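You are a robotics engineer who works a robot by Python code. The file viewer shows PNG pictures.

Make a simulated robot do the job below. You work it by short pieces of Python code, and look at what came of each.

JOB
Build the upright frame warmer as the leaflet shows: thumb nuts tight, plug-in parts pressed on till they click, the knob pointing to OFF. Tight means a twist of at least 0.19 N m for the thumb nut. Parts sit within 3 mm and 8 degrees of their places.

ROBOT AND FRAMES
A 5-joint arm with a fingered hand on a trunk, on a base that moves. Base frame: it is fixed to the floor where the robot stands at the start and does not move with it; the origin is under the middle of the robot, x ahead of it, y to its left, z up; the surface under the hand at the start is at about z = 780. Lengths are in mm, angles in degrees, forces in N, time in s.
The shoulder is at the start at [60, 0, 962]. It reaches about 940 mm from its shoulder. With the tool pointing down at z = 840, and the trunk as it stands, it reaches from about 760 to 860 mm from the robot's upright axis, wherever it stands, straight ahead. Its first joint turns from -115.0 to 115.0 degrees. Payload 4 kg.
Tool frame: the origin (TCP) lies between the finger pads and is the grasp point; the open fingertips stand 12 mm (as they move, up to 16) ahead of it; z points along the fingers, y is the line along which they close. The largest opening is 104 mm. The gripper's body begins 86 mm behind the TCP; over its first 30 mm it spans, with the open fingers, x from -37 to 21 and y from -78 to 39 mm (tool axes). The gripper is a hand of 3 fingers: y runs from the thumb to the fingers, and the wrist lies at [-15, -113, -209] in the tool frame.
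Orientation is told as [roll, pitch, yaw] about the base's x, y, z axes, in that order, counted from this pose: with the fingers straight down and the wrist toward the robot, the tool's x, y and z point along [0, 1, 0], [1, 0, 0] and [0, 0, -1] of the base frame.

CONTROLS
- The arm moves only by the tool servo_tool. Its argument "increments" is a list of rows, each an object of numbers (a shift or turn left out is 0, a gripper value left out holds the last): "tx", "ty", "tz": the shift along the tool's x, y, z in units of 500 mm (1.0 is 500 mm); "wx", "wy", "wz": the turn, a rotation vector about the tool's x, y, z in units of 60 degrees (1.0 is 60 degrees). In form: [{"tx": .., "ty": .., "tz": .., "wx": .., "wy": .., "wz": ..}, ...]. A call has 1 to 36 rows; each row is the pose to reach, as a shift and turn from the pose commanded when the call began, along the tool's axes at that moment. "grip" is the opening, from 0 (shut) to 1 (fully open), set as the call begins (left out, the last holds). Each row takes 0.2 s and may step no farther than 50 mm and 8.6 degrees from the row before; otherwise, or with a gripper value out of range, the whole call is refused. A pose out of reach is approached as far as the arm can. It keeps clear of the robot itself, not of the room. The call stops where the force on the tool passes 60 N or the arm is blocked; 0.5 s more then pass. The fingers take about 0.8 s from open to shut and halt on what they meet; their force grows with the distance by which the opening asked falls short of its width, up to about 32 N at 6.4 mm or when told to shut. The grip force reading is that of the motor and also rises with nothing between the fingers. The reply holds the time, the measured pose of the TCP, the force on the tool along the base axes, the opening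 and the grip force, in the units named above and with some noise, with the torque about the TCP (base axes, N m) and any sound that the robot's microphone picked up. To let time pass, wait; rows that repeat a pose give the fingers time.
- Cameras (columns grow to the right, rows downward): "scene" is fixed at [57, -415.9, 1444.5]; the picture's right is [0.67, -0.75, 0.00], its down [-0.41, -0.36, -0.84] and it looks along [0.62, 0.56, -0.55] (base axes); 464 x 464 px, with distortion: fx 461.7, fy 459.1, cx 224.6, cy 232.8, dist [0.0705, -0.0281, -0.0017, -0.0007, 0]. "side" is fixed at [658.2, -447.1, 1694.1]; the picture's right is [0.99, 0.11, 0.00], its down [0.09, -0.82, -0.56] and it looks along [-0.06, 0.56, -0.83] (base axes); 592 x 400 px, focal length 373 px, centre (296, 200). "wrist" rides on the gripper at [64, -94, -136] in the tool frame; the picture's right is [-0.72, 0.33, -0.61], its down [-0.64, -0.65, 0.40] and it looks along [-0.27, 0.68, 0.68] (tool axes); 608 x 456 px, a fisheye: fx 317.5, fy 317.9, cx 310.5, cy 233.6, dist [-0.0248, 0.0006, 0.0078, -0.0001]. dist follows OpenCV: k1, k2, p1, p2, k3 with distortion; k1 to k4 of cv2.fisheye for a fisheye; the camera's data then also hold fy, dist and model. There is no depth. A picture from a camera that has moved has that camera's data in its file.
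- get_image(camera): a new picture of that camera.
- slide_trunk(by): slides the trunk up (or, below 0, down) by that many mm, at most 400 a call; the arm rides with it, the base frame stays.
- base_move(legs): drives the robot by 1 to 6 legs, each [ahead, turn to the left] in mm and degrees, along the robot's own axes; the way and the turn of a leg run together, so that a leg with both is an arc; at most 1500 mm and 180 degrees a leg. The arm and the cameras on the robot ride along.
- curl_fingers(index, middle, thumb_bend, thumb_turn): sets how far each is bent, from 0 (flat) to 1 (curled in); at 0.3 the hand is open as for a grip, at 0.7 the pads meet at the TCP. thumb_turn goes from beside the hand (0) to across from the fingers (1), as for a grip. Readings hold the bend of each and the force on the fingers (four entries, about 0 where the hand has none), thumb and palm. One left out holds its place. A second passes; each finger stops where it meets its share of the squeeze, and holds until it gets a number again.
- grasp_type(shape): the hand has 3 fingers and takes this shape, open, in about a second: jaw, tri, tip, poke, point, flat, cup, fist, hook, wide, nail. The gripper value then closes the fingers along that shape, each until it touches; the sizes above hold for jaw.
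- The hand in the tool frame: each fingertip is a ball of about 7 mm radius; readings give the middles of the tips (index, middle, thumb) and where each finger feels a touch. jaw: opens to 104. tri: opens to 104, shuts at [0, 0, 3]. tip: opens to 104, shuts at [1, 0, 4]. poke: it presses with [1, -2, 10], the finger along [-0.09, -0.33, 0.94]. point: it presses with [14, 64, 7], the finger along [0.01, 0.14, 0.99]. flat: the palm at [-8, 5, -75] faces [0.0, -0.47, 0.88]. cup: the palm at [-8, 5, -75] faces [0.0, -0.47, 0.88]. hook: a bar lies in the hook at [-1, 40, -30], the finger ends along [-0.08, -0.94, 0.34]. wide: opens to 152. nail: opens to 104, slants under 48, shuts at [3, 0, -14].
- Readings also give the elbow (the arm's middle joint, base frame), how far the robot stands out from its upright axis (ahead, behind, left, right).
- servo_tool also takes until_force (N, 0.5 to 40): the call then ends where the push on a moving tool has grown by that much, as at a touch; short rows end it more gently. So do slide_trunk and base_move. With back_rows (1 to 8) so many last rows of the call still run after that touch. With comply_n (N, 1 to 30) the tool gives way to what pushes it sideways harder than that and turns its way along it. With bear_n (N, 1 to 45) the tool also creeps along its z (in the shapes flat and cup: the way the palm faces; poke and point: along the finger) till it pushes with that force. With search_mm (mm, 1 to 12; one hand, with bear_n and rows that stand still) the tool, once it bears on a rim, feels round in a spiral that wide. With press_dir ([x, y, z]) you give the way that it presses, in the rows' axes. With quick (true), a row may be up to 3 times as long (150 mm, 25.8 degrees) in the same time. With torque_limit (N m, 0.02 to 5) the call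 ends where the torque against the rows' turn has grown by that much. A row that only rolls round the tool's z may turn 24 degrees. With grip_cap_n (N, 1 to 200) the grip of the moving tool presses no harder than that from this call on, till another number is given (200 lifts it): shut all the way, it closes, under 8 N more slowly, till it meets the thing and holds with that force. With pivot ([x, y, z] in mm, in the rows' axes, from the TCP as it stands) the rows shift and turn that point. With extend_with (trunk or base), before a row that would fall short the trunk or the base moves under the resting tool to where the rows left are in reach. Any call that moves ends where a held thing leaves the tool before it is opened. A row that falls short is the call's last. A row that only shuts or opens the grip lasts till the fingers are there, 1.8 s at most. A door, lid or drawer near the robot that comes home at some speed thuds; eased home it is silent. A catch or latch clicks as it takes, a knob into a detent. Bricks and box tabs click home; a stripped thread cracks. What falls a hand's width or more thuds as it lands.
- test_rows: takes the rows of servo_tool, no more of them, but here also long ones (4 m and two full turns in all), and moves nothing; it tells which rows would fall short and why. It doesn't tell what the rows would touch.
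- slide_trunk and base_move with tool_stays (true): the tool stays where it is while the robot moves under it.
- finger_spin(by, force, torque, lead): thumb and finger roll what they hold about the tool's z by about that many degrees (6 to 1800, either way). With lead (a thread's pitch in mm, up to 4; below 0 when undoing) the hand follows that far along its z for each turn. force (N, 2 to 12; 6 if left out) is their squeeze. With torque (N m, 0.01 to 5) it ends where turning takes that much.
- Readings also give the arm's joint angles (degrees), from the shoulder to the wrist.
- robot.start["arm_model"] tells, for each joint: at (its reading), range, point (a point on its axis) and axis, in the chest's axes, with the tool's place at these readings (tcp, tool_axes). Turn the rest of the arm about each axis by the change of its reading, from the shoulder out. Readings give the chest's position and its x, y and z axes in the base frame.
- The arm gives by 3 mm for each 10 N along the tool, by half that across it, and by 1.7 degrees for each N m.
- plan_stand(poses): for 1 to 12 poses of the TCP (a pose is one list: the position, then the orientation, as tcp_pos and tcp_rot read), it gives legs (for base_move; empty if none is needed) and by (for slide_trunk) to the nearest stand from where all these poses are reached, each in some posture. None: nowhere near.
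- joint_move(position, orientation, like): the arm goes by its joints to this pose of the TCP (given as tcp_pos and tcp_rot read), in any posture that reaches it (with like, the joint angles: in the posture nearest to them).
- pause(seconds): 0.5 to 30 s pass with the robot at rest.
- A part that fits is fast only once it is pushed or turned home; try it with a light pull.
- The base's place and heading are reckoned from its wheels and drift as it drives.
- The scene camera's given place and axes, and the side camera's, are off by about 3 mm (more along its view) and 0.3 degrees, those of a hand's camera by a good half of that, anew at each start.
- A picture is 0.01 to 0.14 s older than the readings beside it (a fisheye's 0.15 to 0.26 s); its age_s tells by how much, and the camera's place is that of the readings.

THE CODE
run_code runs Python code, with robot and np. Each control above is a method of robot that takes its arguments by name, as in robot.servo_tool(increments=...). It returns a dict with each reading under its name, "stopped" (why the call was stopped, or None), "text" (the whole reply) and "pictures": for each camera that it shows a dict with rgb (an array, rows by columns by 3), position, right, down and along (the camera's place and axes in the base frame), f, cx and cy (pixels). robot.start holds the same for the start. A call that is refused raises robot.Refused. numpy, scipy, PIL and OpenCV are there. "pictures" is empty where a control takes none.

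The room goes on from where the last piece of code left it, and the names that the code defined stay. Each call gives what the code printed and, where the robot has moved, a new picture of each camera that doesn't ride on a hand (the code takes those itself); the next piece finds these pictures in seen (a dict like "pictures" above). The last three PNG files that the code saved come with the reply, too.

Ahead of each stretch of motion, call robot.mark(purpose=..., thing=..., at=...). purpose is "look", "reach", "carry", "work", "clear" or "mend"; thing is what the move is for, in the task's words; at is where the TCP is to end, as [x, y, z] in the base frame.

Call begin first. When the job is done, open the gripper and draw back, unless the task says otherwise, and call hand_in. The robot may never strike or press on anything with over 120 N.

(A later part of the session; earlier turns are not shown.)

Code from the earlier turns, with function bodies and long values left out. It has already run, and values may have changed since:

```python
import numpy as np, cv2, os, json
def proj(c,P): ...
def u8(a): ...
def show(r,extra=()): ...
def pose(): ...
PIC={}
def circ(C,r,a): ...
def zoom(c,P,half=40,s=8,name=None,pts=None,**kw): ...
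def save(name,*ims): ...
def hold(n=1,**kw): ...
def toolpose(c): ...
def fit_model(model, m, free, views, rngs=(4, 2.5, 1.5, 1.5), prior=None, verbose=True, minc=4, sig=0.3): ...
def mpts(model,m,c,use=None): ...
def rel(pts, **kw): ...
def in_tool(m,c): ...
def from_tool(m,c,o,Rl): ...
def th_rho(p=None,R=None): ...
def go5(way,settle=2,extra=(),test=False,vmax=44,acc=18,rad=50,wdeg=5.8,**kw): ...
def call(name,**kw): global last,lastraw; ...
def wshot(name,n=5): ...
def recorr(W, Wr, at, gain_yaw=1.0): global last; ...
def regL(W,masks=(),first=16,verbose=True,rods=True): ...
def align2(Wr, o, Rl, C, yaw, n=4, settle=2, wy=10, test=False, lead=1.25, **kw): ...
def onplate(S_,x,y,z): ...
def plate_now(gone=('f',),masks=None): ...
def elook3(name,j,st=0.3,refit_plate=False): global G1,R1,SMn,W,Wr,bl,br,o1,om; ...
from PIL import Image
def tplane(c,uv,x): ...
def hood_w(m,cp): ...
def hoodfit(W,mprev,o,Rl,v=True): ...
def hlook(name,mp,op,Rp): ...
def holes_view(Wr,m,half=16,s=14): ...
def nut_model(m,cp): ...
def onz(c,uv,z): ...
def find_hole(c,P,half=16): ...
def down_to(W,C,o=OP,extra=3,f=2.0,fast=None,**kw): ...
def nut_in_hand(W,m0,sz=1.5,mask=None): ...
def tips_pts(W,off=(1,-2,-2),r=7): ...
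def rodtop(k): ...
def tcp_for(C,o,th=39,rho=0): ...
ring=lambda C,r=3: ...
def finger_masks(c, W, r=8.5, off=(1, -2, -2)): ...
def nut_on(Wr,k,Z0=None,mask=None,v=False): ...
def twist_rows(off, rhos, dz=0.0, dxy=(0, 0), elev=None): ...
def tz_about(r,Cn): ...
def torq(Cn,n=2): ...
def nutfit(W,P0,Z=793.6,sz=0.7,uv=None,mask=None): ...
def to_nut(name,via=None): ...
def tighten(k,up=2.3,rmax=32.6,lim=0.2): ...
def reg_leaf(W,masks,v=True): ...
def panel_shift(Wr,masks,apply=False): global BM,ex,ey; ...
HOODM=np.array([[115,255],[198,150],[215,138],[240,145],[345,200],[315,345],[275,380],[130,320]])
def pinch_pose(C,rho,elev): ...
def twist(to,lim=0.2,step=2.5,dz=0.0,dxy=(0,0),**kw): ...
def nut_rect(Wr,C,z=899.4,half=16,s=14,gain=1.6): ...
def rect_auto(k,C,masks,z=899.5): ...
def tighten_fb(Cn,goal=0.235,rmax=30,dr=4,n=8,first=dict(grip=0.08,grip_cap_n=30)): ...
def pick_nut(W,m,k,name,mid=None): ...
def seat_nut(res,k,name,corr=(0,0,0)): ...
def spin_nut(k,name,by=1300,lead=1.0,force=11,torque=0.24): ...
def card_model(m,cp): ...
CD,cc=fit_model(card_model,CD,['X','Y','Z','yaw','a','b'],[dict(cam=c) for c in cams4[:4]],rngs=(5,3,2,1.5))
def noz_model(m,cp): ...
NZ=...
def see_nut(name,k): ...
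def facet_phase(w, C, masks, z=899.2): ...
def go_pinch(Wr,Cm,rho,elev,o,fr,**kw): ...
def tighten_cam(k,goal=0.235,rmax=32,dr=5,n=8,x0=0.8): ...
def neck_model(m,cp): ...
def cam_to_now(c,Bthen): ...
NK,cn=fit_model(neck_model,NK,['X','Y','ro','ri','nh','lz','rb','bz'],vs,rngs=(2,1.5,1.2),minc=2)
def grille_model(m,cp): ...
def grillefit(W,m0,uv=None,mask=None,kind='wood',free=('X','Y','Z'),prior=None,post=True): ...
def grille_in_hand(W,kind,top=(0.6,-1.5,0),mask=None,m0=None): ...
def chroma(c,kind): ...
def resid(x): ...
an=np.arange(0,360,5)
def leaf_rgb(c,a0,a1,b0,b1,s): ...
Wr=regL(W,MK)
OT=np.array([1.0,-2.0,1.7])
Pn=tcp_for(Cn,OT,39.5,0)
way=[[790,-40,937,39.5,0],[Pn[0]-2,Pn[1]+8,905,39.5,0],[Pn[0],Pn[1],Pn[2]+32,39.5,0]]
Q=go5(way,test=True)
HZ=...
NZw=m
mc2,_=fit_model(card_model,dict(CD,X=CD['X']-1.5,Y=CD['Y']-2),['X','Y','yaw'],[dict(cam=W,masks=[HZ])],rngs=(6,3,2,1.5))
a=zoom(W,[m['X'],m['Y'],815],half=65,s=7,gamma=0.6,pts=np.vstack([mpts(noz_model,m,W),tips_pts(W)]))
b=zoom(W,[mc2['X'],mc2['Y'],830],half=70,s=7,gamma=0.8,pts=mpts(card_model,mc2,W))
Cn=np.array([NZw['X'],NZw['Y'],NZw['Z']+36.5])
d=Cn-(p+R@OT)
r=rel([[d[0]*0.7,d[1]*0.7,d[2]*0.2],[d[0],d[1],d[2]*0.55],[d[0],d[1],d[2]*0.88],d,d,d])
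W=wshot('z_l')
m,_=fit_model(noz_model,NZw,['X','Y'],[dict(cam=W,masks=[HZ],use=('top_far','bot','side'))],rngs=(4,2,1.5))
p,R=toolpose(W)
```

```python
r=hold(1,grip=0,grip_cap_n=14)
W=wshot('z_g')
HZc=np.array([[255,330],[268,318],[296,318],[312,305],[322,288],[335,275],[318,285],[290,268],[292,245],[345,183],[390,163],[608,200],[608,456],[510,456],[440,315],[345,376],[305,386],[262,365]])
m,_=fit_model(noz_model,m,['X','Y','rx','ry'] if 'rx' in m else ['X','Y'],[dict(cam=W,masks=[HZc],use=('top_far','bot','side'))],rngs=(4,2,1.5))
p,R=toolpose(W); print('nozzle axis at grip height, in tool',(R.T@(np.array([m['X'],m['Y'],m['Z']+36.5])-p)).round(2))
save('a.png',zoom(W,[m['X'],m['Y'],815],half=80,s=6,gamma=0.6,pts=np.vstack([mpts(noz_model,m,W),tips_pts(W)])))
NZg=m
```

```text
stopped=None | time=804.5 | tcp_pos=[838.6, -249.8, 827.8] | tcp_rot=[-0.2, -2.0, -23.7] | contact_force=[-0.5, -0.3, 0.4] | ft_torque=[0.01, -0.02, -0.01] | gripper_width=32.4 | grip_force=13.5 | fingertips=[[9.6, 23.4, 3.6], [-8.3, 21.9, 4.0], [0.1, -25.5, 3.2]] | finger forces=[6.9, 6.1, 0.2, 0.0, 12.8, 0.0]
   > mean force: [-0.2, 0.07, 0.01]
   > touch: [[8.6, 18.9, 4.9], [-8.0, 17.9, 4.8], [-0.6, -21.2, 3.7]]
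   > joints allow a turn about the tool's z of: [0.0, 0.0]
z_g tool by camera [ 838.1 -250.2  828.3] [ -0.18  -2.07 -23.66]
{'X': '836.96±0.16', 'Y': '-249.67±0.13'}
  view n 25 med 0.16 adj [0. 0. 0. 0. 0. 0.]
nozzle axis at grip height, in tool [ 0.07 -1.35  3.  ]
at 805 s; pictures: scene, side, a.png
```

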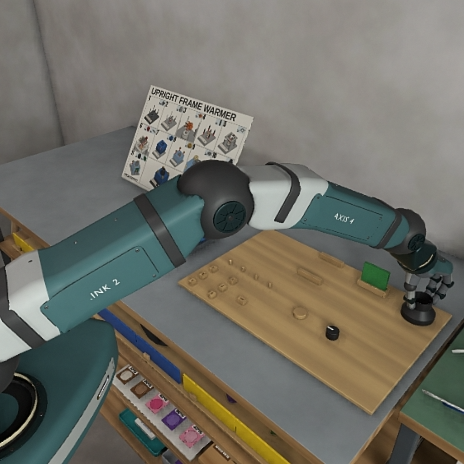

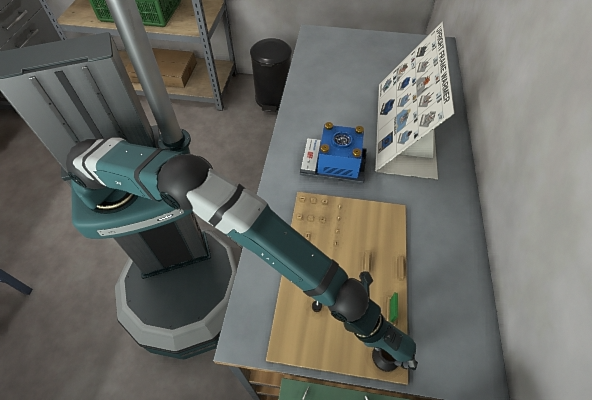

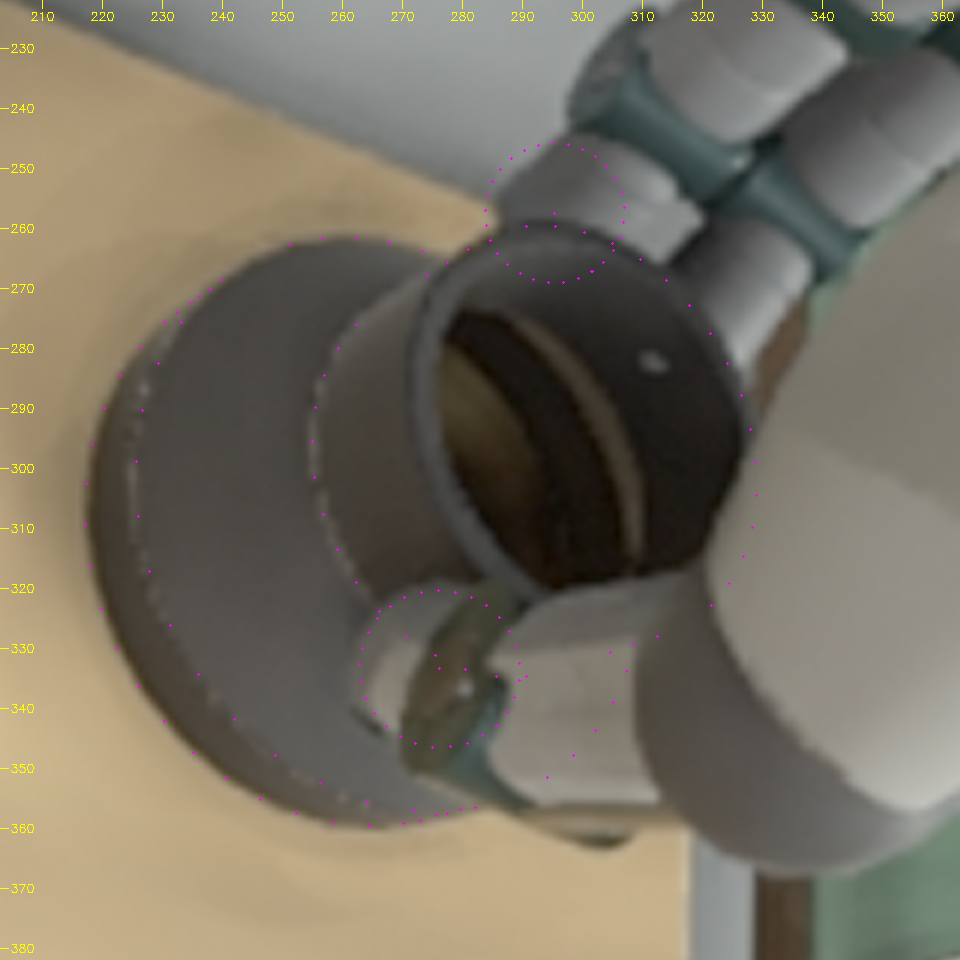

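```python
NZg=dict(NZg,rx=0,ry=0); oz,Rz_=in_tool(NZg,W); print(oz.round(2)); th0,rh0=th_rho(); print(th0,rh0)
Pz=tcp_for([NK['X'],NK['Y'],916],oz,th0,rh0); p=pose()[0]; print(Pz)
robot.mark(purpose='carry',thing='nozzle',at=[float(Pz[0]),float(Pz[1]),925.0])
way=[[p[0],p[1],p[2]+45,th0,rh0],[812,-200,925,th0,rh0],[735,190,968,th0,rh0],[Pz[0],Pz[1],Pz[2],th0,rh0]]
Q=go5(way,test=True,acc=14); print(Q[:,:3].round(0))
r=go5(way,acc=14,extra=['fingertips','finger forces'])
W=wshot('z_p'); Image.fromarray(u8(W['rgb'])).save('b.png')
```

```text
[ 0.18 -2.67 39.48]
39.00043794738564 -0.2913078844028249
[708.11858882 320.00885098 955.54585597]
20 every row is in reach
fingertips at the last pose, as now bent (base frame): [[712.0, 347.0, 958.0], [719.0, 331.0, 958.0], [672.0, 318.0, 957.0]]
[[ 839. -250.  837.]
 [ 838. -248.  858.]
 [ 830. -233.  889.]
 [ 816. -203.  916.]
 [ 805. -163.  929.]
 [ 797. -122.  934.]
 [ 788.  -80.  938.]
 [ 780.  -38.  943.]
 [ 772.    4.  947.]
 [ 763.   46.  952.]
 [ 755.   88.  957.]
 [ 747.  130.  961.]
 [ 739.  172.  965.]
 [ 730.  214.  965.]
 [ 721.  256.  962.]
 [ 714.  290.  958.]
 [ 710.  311.  956.]
 [ 708.  320.  956.]]
stopped=None | time=808.7 | tcp_pos=[700.5, 317.6, 961.3] | tcp_rot=[-0.4, -3.0, 24.6] | contact_force=[-0.1, 0.1, 0.8] | ft_torque=[0.01, 0.01, 0.01] | gripper_width=31.6 | grip_force=14.5 | fingertips=[[8.8, 21.8, 3.9], [-8.3, 21.9, 4.0], [0.1, -25.5, 3.2]] | finger forces=[7.1, 6.3, 0.1, 0.1, 13.2, 0.0]
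   > mean force: [-0.14, 0.2, -0.23]
   > touch: [[8.3, 18.1, 4.0], [-7.2, 17.8, 4.4], [0.8, -20.6, 3.2]]
   > joints allow a turn about the tool's z of: [0.0, 0.0]
z_p tool by camera [700.3 316.2 961. ] [-0.41 -2.89 24.51]
at 809 s; pictures: scene, side, b.png
```

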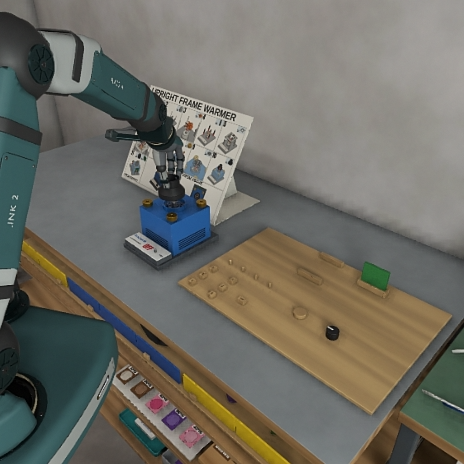

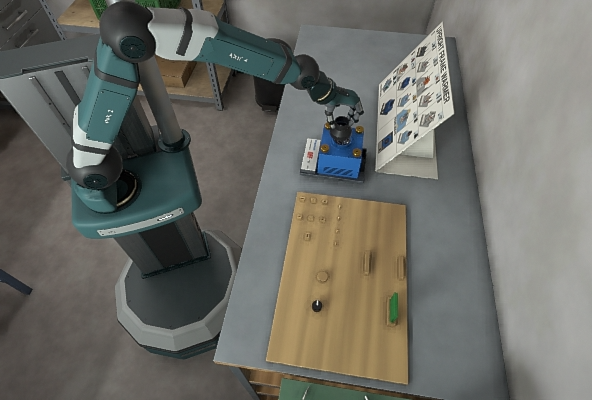

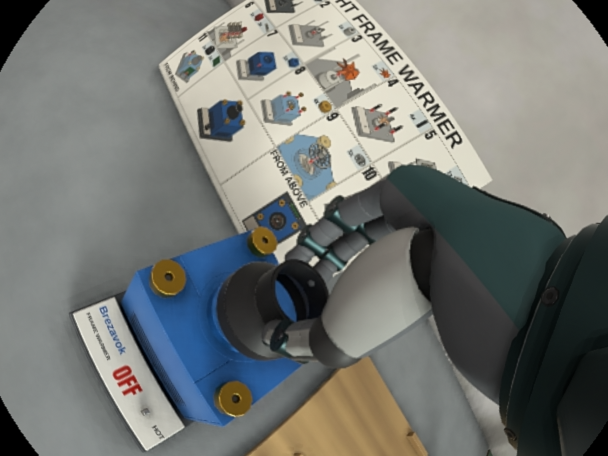

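```python
NZM=np.array([[208,290],[235,255],[290,240],[300,205],[345,183],[390,160],[608,200],[608,456],[510,456],[440,315],[345,376],[255,368],[215,340]])
print(HOODM)
Wr=regL(W,[NZM,np.array([[124,290],[140,265],[262,220],[290,240],[310,365],[222,428],[185,420]])])
m=from_tool(NZg,Wr,oz,Rz_); print({k:round(float(m[k]),2) for k in ('X','Y','Z','rx','ry')})
m2,_=fit_model(noz_model,m,['X','Y','Z','rx','ry'],[dict(cam=Wr,masks=[HZc])],rngs=(2,1.5,1.2),prior={'Z':(m['Z'],0.7),'rx':(m['rx'],2),'ry':(m['ry'],2)})
m1,_=fit_model(noz_model,NZg,['X','Y','Z','rx','ry'],[dict(cam=PIC['z_g'],masks=[HZc])],rngs=(2,1.5,1.2),prior={'Z':(NZg['Z'],0.7),'rx':(0,2),'ry':(0,2)})
for mm,c in ((m1,PIC['z_g']),(m2,Wr)):
    o_,R_=in_tool(mm,c); print(o_.round(2),R_[:,2].round(3))
ptsn=np.vstack([circ([NK['X'],NK['Y'],885.3],28.9,an),circ([NK['X'],NK['Y'],895],28.9,an)])
save('a.png',zoom(Wr,[m['X'],m['Y'],m['Z']+15],half=75,s=6,gamma=0.6,pts=np.vstack([mpts(noz_model,m,Wr),ptsn])),zoom(Wr,[m['X'],m['Y'],m['Z']+15],half=75,s=6,gamma=0.6))
```

```text
[[115 255]
 [198 150]
 [215 138]
 [240 145]
 [345 200]
 [315 345]
 [275 380]
 [130 320]]
regL {'leaf': 111, 'panel': 26} med 0.026 adj [ 0.13  0.81 -0.44 -0.27  0.45  0.16] sd [0.03 0.02 0.07] tool [700.46 316.98 960.61] [-0.47 -2.36 24.67]
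{'X': 699.58, 'Y': 316.42, 'Z': 921.05, 'rx': -0.39, 'ry': -0.14}
{'X': '698.44±0.34', 'Y': '316.77±0.19', 'Z': '921.45±0.58', 'rx': '0.86±0.53', 'ry': '0.35±0.57'}
  view n 44 med 0.18 adj [0. 0. 0. 0. 0. 0.]
{'X': '836.97±0.31', 'Y': '-249.73±0.28', 'Z': '788.89±0.60', 'rx': '-0.87±0.56', 'ry': '-0.09±0.68'}
  view n 42 med 0.23 adj [0. 0. 0. 0. 0. 0.]
[ 0.12 -2.63 39.3 ] [ 0.01   0.029 -1.   ]
[ 0.97 -3.54 39.04] [-0.019  0.053 -0.998]
at 809 s; pictures: a.png
```

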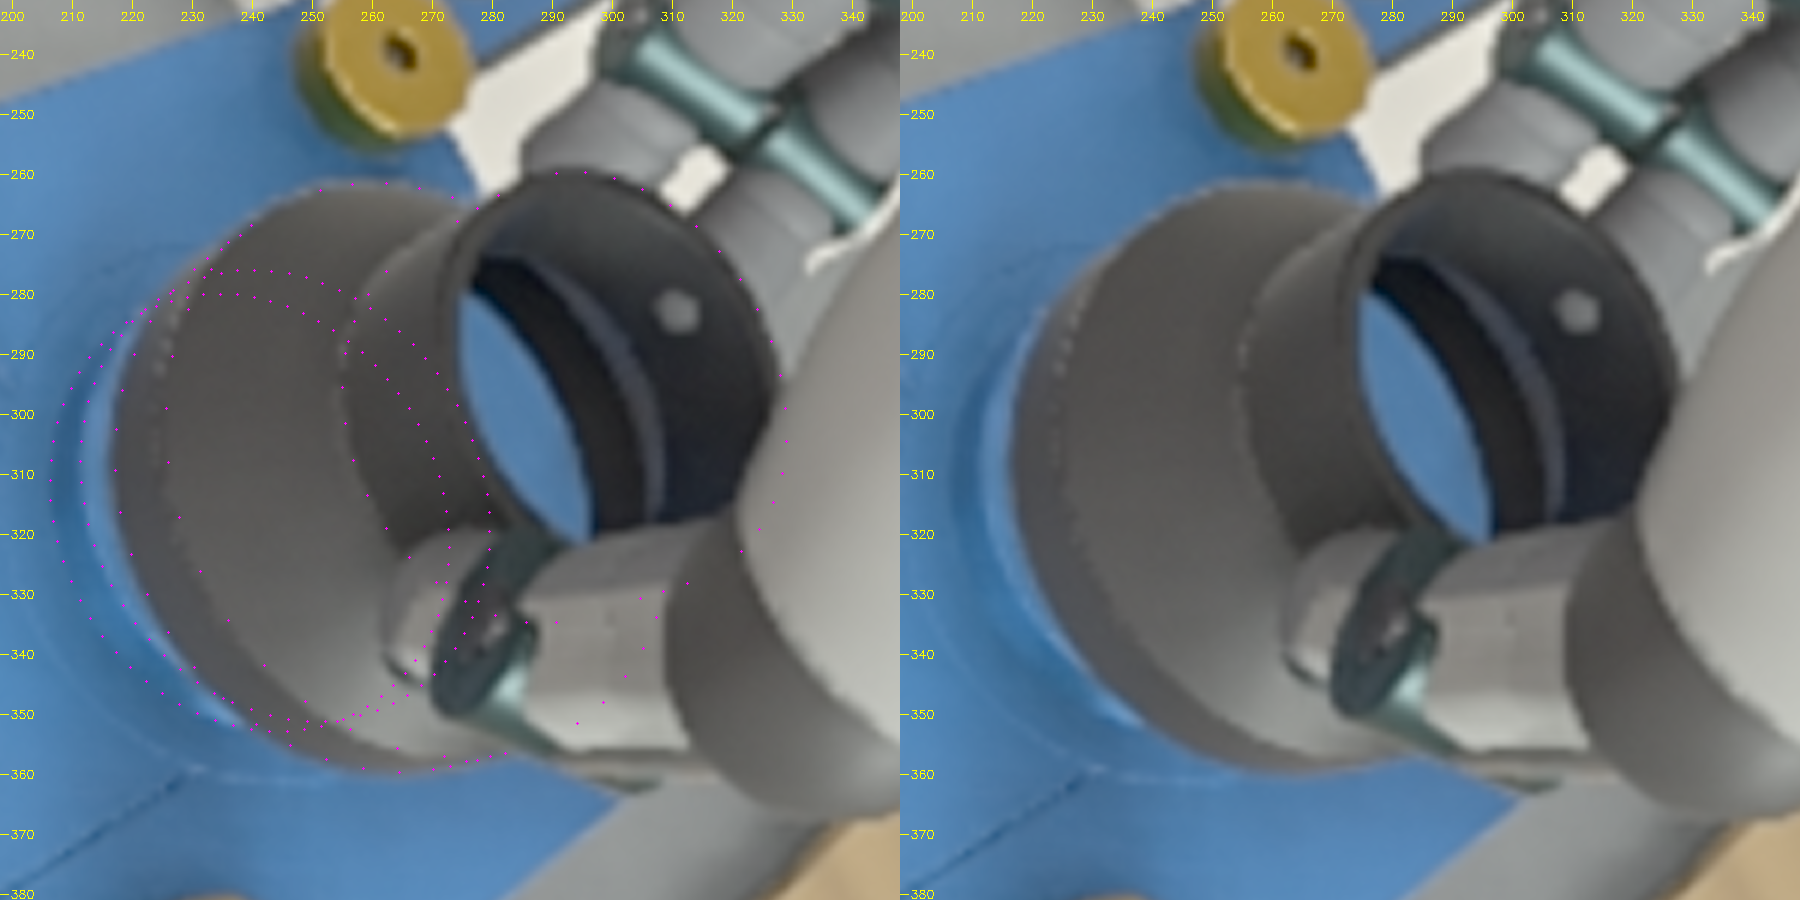

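```python
recorr(W,Wr,pose()[0])
m3,_=fit_model(noz_model,m,['X','Y','Z','rx','ry'],[dict(cam=Wr,masks=[HZc])],rngs=(2,1.5,1.2),prior={'Z':(m['Z'],0.3),'rx':(m['rx'],0.7),'ry':(m['ry'],0.7)})
oz,Rz_=in_tool(m3,Wr); print(oz.round(2))
r=align2(Wr,oz,Rz_,[NK['X'],NK['Y'],898.5],None,n=4)
W=wshot('z_q'); MZ=[NZM,np.array([[124,280],[140,225],[262,190],[310,210],[330,365],[222,428],[185,420]])]
Wr=regL(W,MZ); m=from_tool(NZg,Wr,oz,Rz_); print({k:round(float(m[k]),2) for k in ('X','Y','Z','rx','ry')})
m3,_=fit_model(noz_model,m,['X','Y','Z','rx','ry'],[dict(cam=Wr,masks=[HZc])],rngs=(2,1.5,1.2),prior={'Z':(m['Z'],0.3),'rx':(m['rx'],0.7),'ry':(m['ry'],0.7)})
save('a.png',zoom(Wr,[m['X'],m['Y'],m['Z']+15],half=75,s=6,gamma=0.6,pts=np.vstack([mpts(noz_model,m,Wr),ptsn])),zoom(Wr,[m['X'],m['Y'],m['Z']+15],half=75,s=6,gamma=0.6))
```

```text
recorr by [0.13 0.81 0.  ] 0.16  total at 700,200: [  4.2 -11.8   0. ] -0.84
{'X': '698.83±0.25', 'Y': '316.68±0.17', 'Z': '921.12±0.29', 'rx': '-0.19±0.45', 'ry': '0.21±0.44'}
  view n 45 med 0.26 adj [0. 0. 0. 0. 0. 0.]
[ 0.73 -3.23 39.38]
aim: th,rho [40.12 -0.09] part [-0.   0.  47.9] shift [  8.09   2.64 -22.62]
stopped=None | time=810.0 | tcp_pos=[708.9, 320.3, 938.1] | tcp_rot=[0.0, -2.6, 24.26] | contact_force=[0.6, -0.2, 1.3] | ft_torque=[0.03, -0.03, -0.02] | gripper_width=31.6 | grip_force=13.6
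   > mean force: [0.08, 0.02, -0.23]
   > touch: [[7.5, 18.6, 3.6], [-7.7, 18.0, 4.1], [1.3, -20.7, 2.9]]
   > joints allow a turn about the tool's z of: [0.0, 0.0]
z_q tool by camera [709.5 320.9 937.1] [ 0.07 -2.62 24.09]
regL {'leaf': 114, 'panel': 25} med 0.026 adj [-1.17 -1.16  0.95 -0.14  0.04 -0.04] sd [0.03 0.01 0.06] tool [708.29 319.79 938.09] [-0.04 -2.52 24.05]
{'X': 706.64, 'Y': 319.81, 'Z': 898.6, 'rx': 0.13, 'ry': -0.11}
{'X': '706.52±0.24', 'Y': '319.76±0.18', 'Z': '898.69±0.29', 'rx': '0.32±0.44', 'ry': '0.23±0.47'}
  view n 49 med 0.29 adj [0. 0. 0. 0. 0. 0.]
at 810 s; pictures: scene, side, a.png
```

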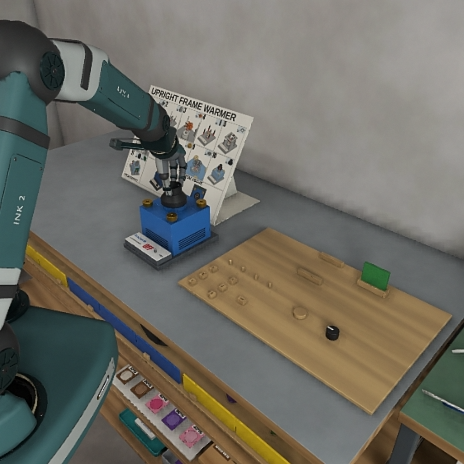

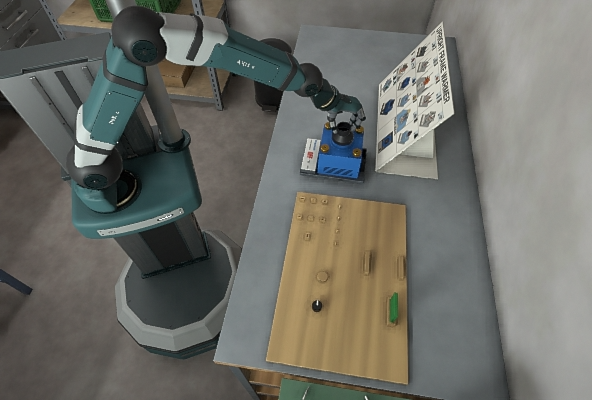

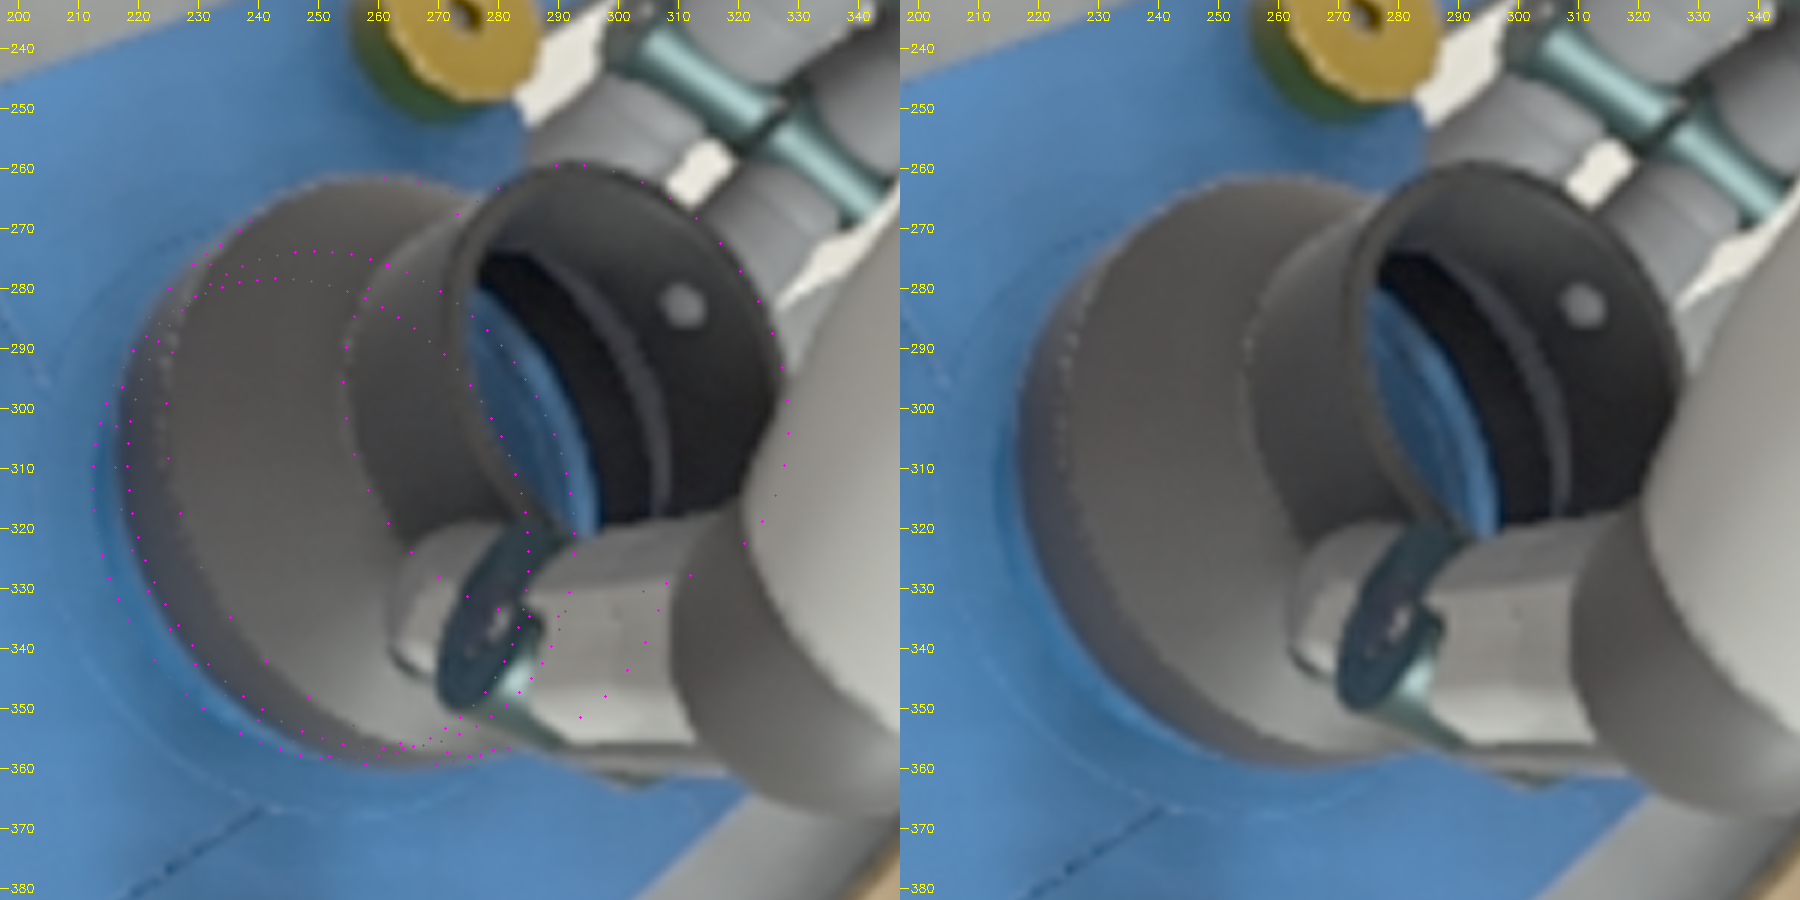

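```python
recorr(W,Wr,pose()[0])
r=rel([[0.35,-0.25,-z] for z in (2.5,5,8,11,13.5,15)],until_force=3.5,extra=['fingertips','finger forces'])
def nz_look(name):
    global W,Wr,m3
    W=wshot(name); Wr=regL(W,MZ); m=from_tool(NZg,Wr,oz,Rz_); print('rigid',{k:round(float(m[k]),2) for k in ('X','Y','Z','rx','ry')})
    m3,_=fit_model(noz_model,m,['X','Y','Z','rx','ry'],[dict(cam=Wr,masks=[HZc])],rngs=(4,2.5,1.5,1.2),prior={'Z':(m['Z'],1.5),'rx':(m['rx'],4),'ry':(m['ry'],4)})
    save('a.png',zoom(Wr,[m['X'],m['Y'],m['Z']+15],half=75,s=6,gamma=0.6,pts=np.vstack([mpts(noz_model,m3,Wr),ptsn[:72]])),zoom(Wr,[m['X'],m['Y'],m['Z']+15],half=75,s=6,gamma=0.6))
nz_look('z_r')
```

```text
recorr by [-1.19 -1.17  0.  ] -0.04  total at 700,200: [  3. -13.   0.] -0.88
stopped=stopped in row 6: the force on the tool changed by as much as was asked; the commanded pose now lies on the row's line, as far along as the tool got | time=812.1 | tcp_pos=[708.1, 319.7, 925.7] | tcp_rot=[0.0, -2.6, 24.22] | contact_force=[1.1, -0.3, 1.7] | ft_torque=[-0.01, 0.04, -0.02] | gripper_width=31.6 | grip_force=14.4 | fingertips=[[8.8, 21.8, 3.9], [-8.3, 21.9, 4.0], [0.1, -25.5, 3.2]] | finger forces=[7.1, 6.4, 0.1, 0.1, 13.4, 0.0]
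   > touch: [[8.8, 17.7, 4.3], [-6.6, 18.1, 4.3], [1.2, -21.7, 3.4]]
   > joints allow a turn about the tool's z of: [0.0, 0.0]
   > stopped in row 6: the force on the tool changed by as much as was asked; the commanded pose now lies on the row's line, as far along as the tool got
z_r tool by camera [708.3 320.3 925.5] [-0.01 -2.56 24.19]
regL {'leaf': 118, 'panel': 25} med 0.023 adj [ 0.45 -0.3   0.05 -0.06  0.04 -0.14] sd [0.02 0.01 0.05] tool [708.73 320.04 925.57] [-0.05 -2.5  24.06]
rigid {'X': 707.07, 'Y': 320.05, 'Z': 886.08, 'rx': 0.14, 'ry': -0.08}
{'X': '706.22±0.44', 'Y': '319.85±0.19', 'Z': '887.22±0.86', 'rx': '0.56±0.60', 'ry': '0.71±0.54'}
  view n 44 med 0.22 adj [0. 0. 0. 0. 0. 0.]
at 812 s; pictures: scene, side, a.png
```

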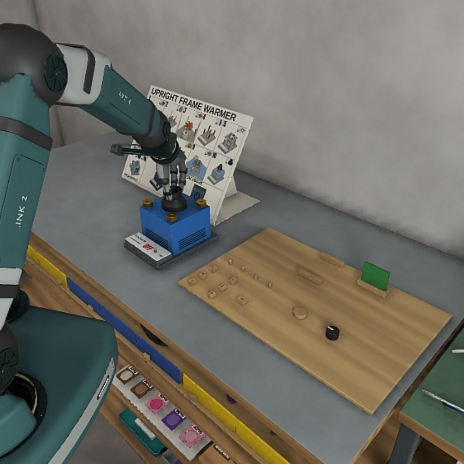

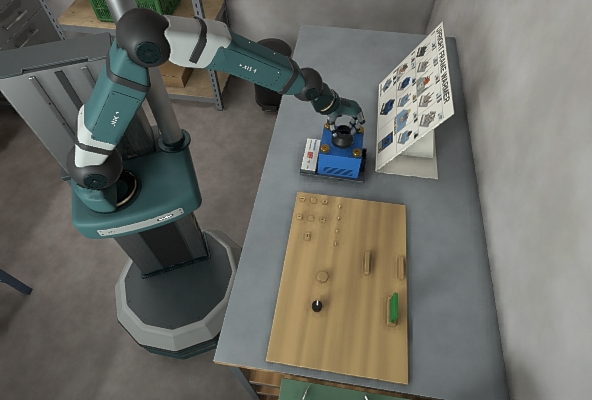

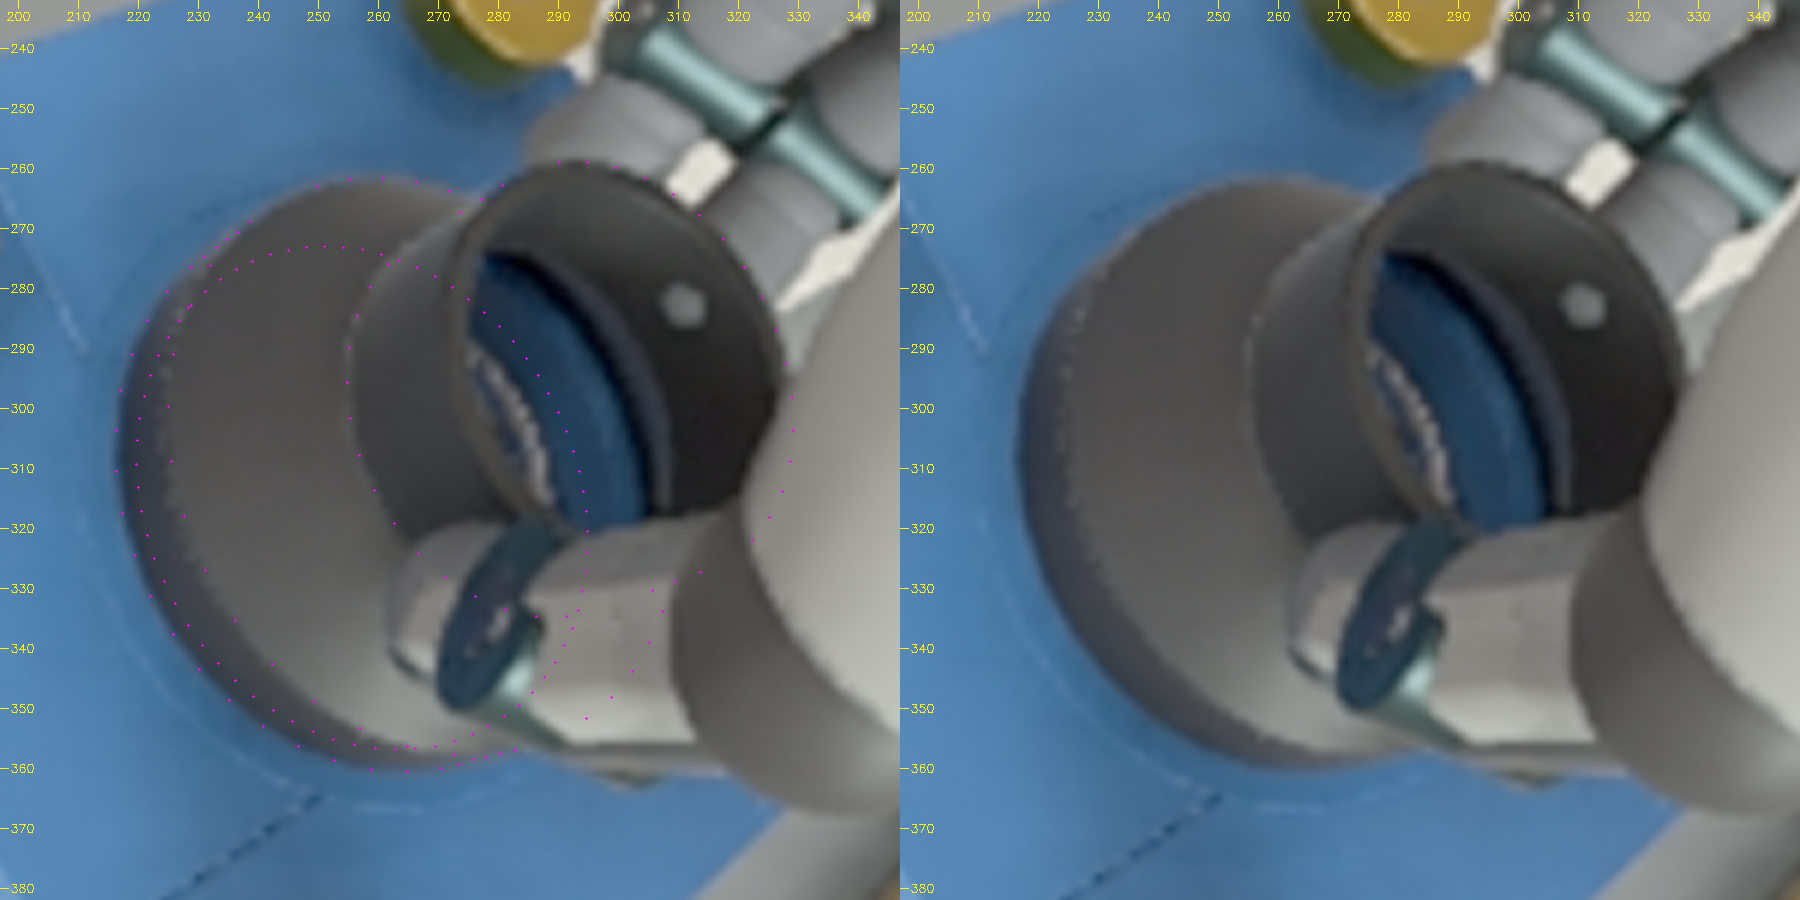

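```python
robot.mark(purpose='work',thing='nozzle',at=[708.2,319.7,924.5])
r=rel([[0,0,-z] for z in (1,2,3,4,5,6,7)],until_force=12,extra=['fingertips','finger forces'])
nz_look('z_s')
```

```text
stopped=None | time=813.6 | tcp_pos=[709.1, 320.1, 923.5] | tcp_rot=[0.0, -3.0, 24.22] | contact_force=[0.6, 0.3, 9.1] | ft_torque=[-0.04, 0.01, -0.01] | gripper_width=32.0 | grip_force=14.3 | fingertips=[[8.8, 21.8, 3.9], [-8.3, 21.9, 4.0], [0.1, -25.5, 3.2]] | finger forces=[8.1, 7.3, 0.0, 0.1, 14.0, 0.0]
   > touch: [[7.5, 18.8, 4.5], [-7.2, 18.1, 3.7], [0.7, -20.9, 3.1]]
   > joints allow a turn about the tool's z of: [0.0, 0.0]
   > heard: snap
z_s tool by camera [708.8 318.8 924.1] [-0.01 -2.87 24.18]
regL {'leaf': 118, 'panel': 24} med 0.025 adj [ 0.19  1.28 -0.2  -0.12  0.18 -0.13] sd [0.02 0.01 0.05] tool [708.98 320.09 923.87] [-0.05 -2.66 24.05]
rigid {'X': 707.42, 'Y': 320.16, 'Z': 884.38, 'rx': 0.08, 'ry': -0.24}
{'X': '706.91±0.46', 'Y': '319.69±0.19', 'Z': '885.19±0.91', 'rx': '0.05±0.63', 'ry': '0.63±0.53'}
  view n 46 med 0.21 adj [0. 0. 0. 0. 0. 0.]
at 814 s; pictures: scene, side, a.png
```

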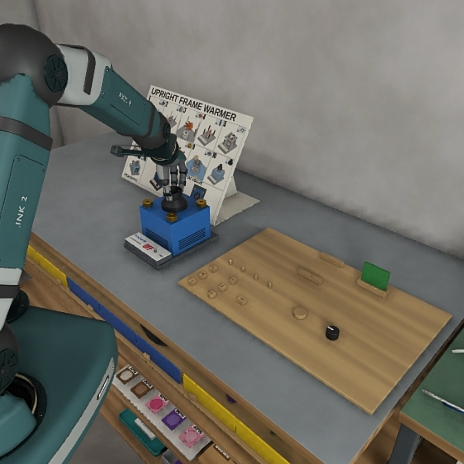

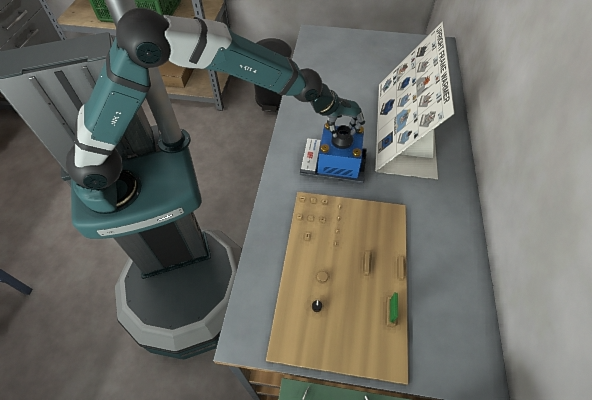

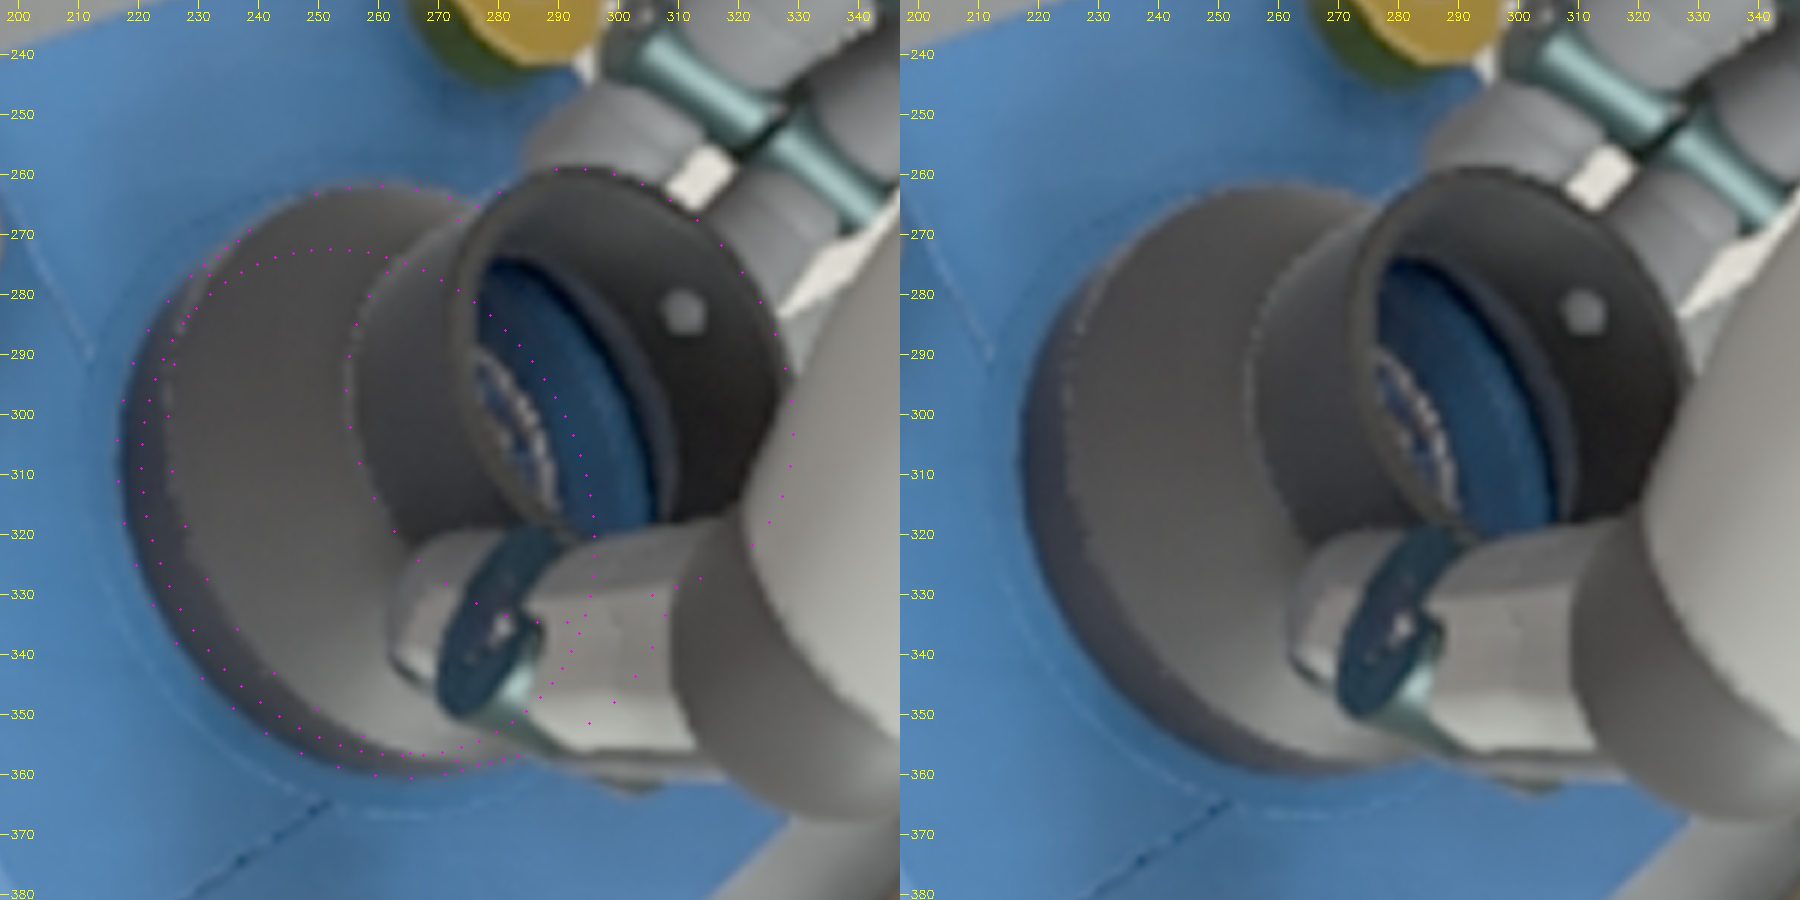

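```python
r=rel([[0,0,z] for z in (3,5,6.5,6.5,6.5)],extra=['finger forces'])
nz_look('z_t')
```

```text
stopped=None | time=814.7 | tcp_pos=[708.1, 318.8, 924.9] | tcp_rot=[0.0, -2.5, 24.22] | contact_force=[1.3, 1.0, -1.0] | ft_torque=[-0.02, 0.01, 0.02] | gripper_width=31.5 | grip_force=14.1 | finger forces=[7.9, 6.8, 0.0, 0.1, 12.5, 0.1]
   > mean force: [2.04, 0.62, -0.99]
   > touch: [[8.1, 19.0, 3.2], [-7.6, 18.1, 3.8], [0.7, -20.5, 3.1]]
   > joints allow a turn about the tool's z of: [0.0, 0.0]
z_t tool by camera [708.4 317.5 925.6] [ 0.05 -2.56 24.1 ]
regL {'leaf': 116, 'panel': 25} med 0.026 adj [ 0.26  2.33 -1.01 -0.15  0.03 -0.04] sd [0.02 0.01 0.05] tool [708.71 319.82 924.63] [-0.07 -2.48 24.07]
rigid {'X': 707.03, 'Y': 319.82, 'Z': 885.14, 'rx': 0.13, 'ry': -0.06}
{'X': '706.29±0.45', 'Y': '319.76±0.17', 'Z': '886.39±0.89', 'rx': '0.24±0.58', 'ry': '0.41±0.52'}
  view n 46 med 0.16 adj [0. 0. 0. 0. 0. 0.]
at 815 s; pictures: scene, side, a.png
```

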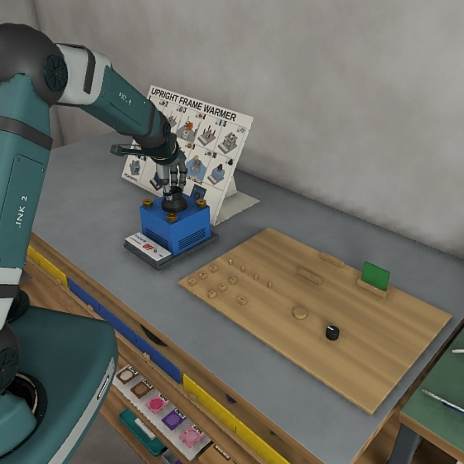

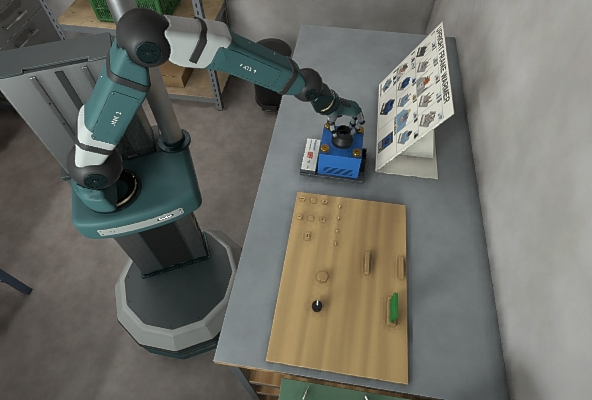

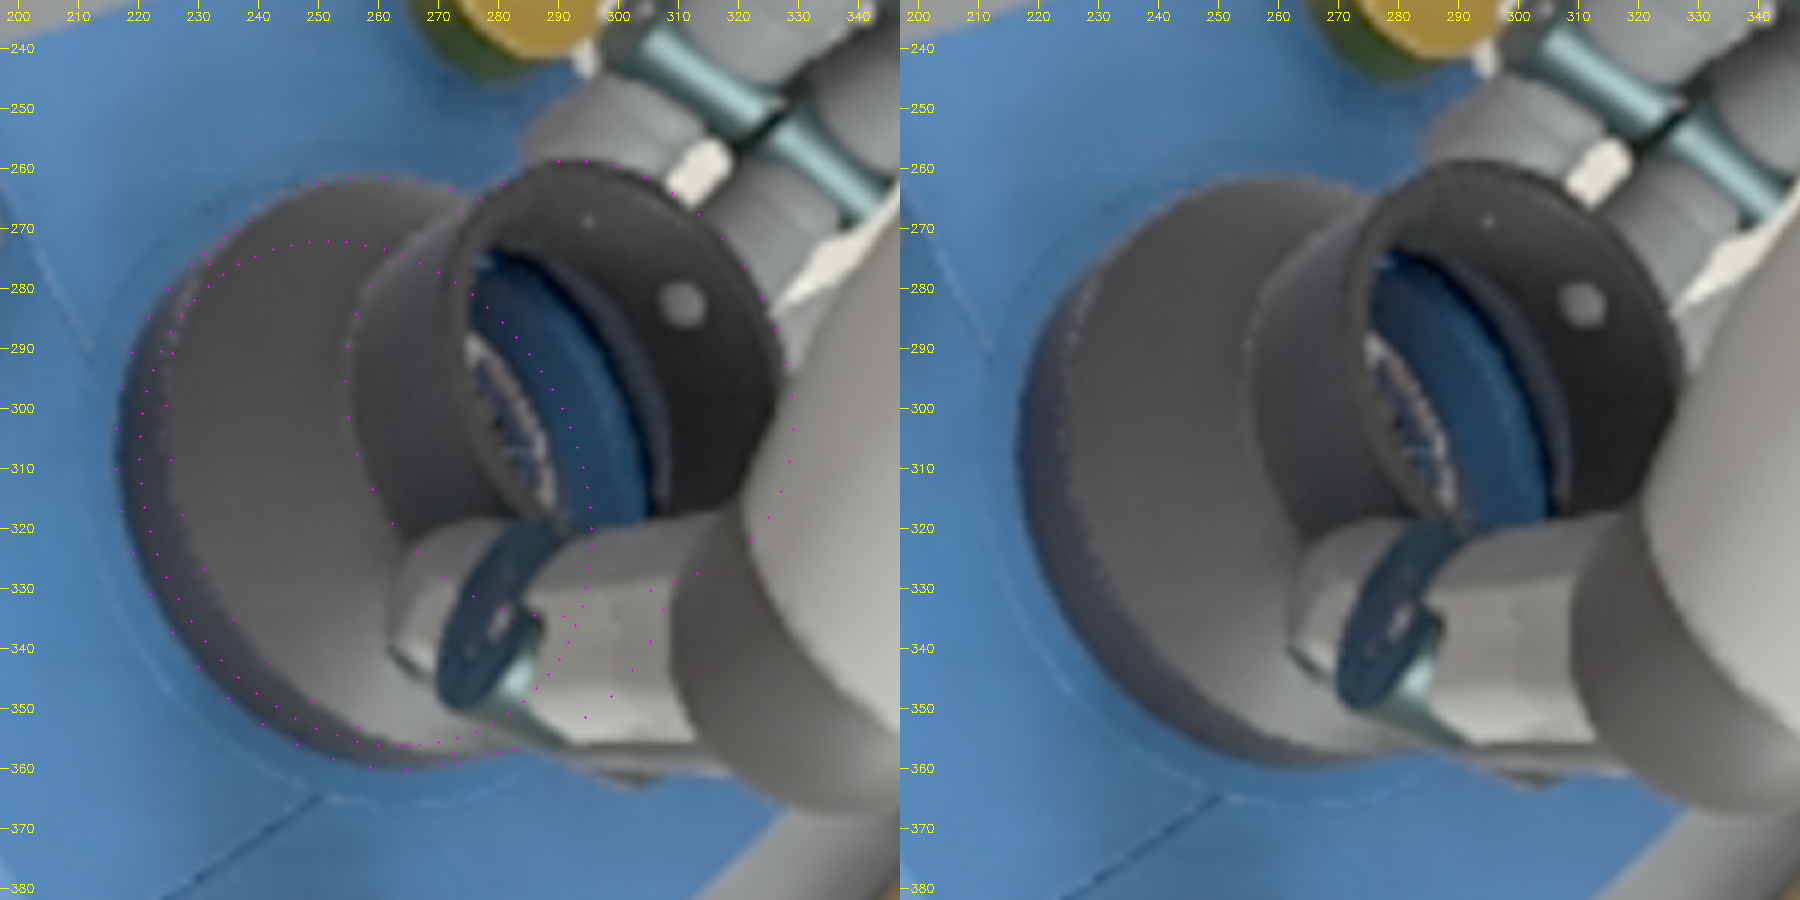

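```python
r=rel([[0.4,0.1,z] for z in (1.6,1.6,1.6)],extra=['finger forces'])
for k in ('nut3h','g_h','nut2h','nut4h','g_l','z_h'):
    c=PIC[k]; print(k,np.round(c['position']),proj(c,np.array([672,-150,802.])))
ims=[zoom(PIC[k],[672,-150,797],half=36,s=9,gamma=0.6) for k in ('nut3h','g_h','nut4h')]
save('a.png',*ims)
```

```text
stopped=None | time=815.4 | tcp_pos=[708.3, 319.0, 925.2] | tcp_rot=[0.0, -2.5, 24.22] | contact_force=[-0.3, -1.2, -3.4] | ft_torque=[-0.03, 0.02, 0.01] | gripper_width=32.0 | grip_force=13.9 | finger forces=[7.8, 5.7, 0.1, 0.0, 13.2, 0.1]
   > mean force: [0.78, -0.65, -3.41]
   > touch: [[8.3, 18.1, 4.2], [-7.2, 18.0, 4.2], [1.1, -20.6, 3.5]]
   > joints allow a turn about the tool's z of: [0.0, 0.0]
nut3h [543. -28. 964.] [308.8113986  240.35470261]
g_h [611.  16. 974.] [350.0331337  372.32242012]
nut2h [535.  11. 964.] [353.34139417 269.40787377]
nut4h [746. -89. 974.] [268.16525408 534.42268264]
g_l [606.  20. 947.] [380.90565558 362.71088513]
z_h [ 777. -146.  989.] [ 93.2492519  561.78805856]
at 815 s; pictures: scene, side, a.png
```

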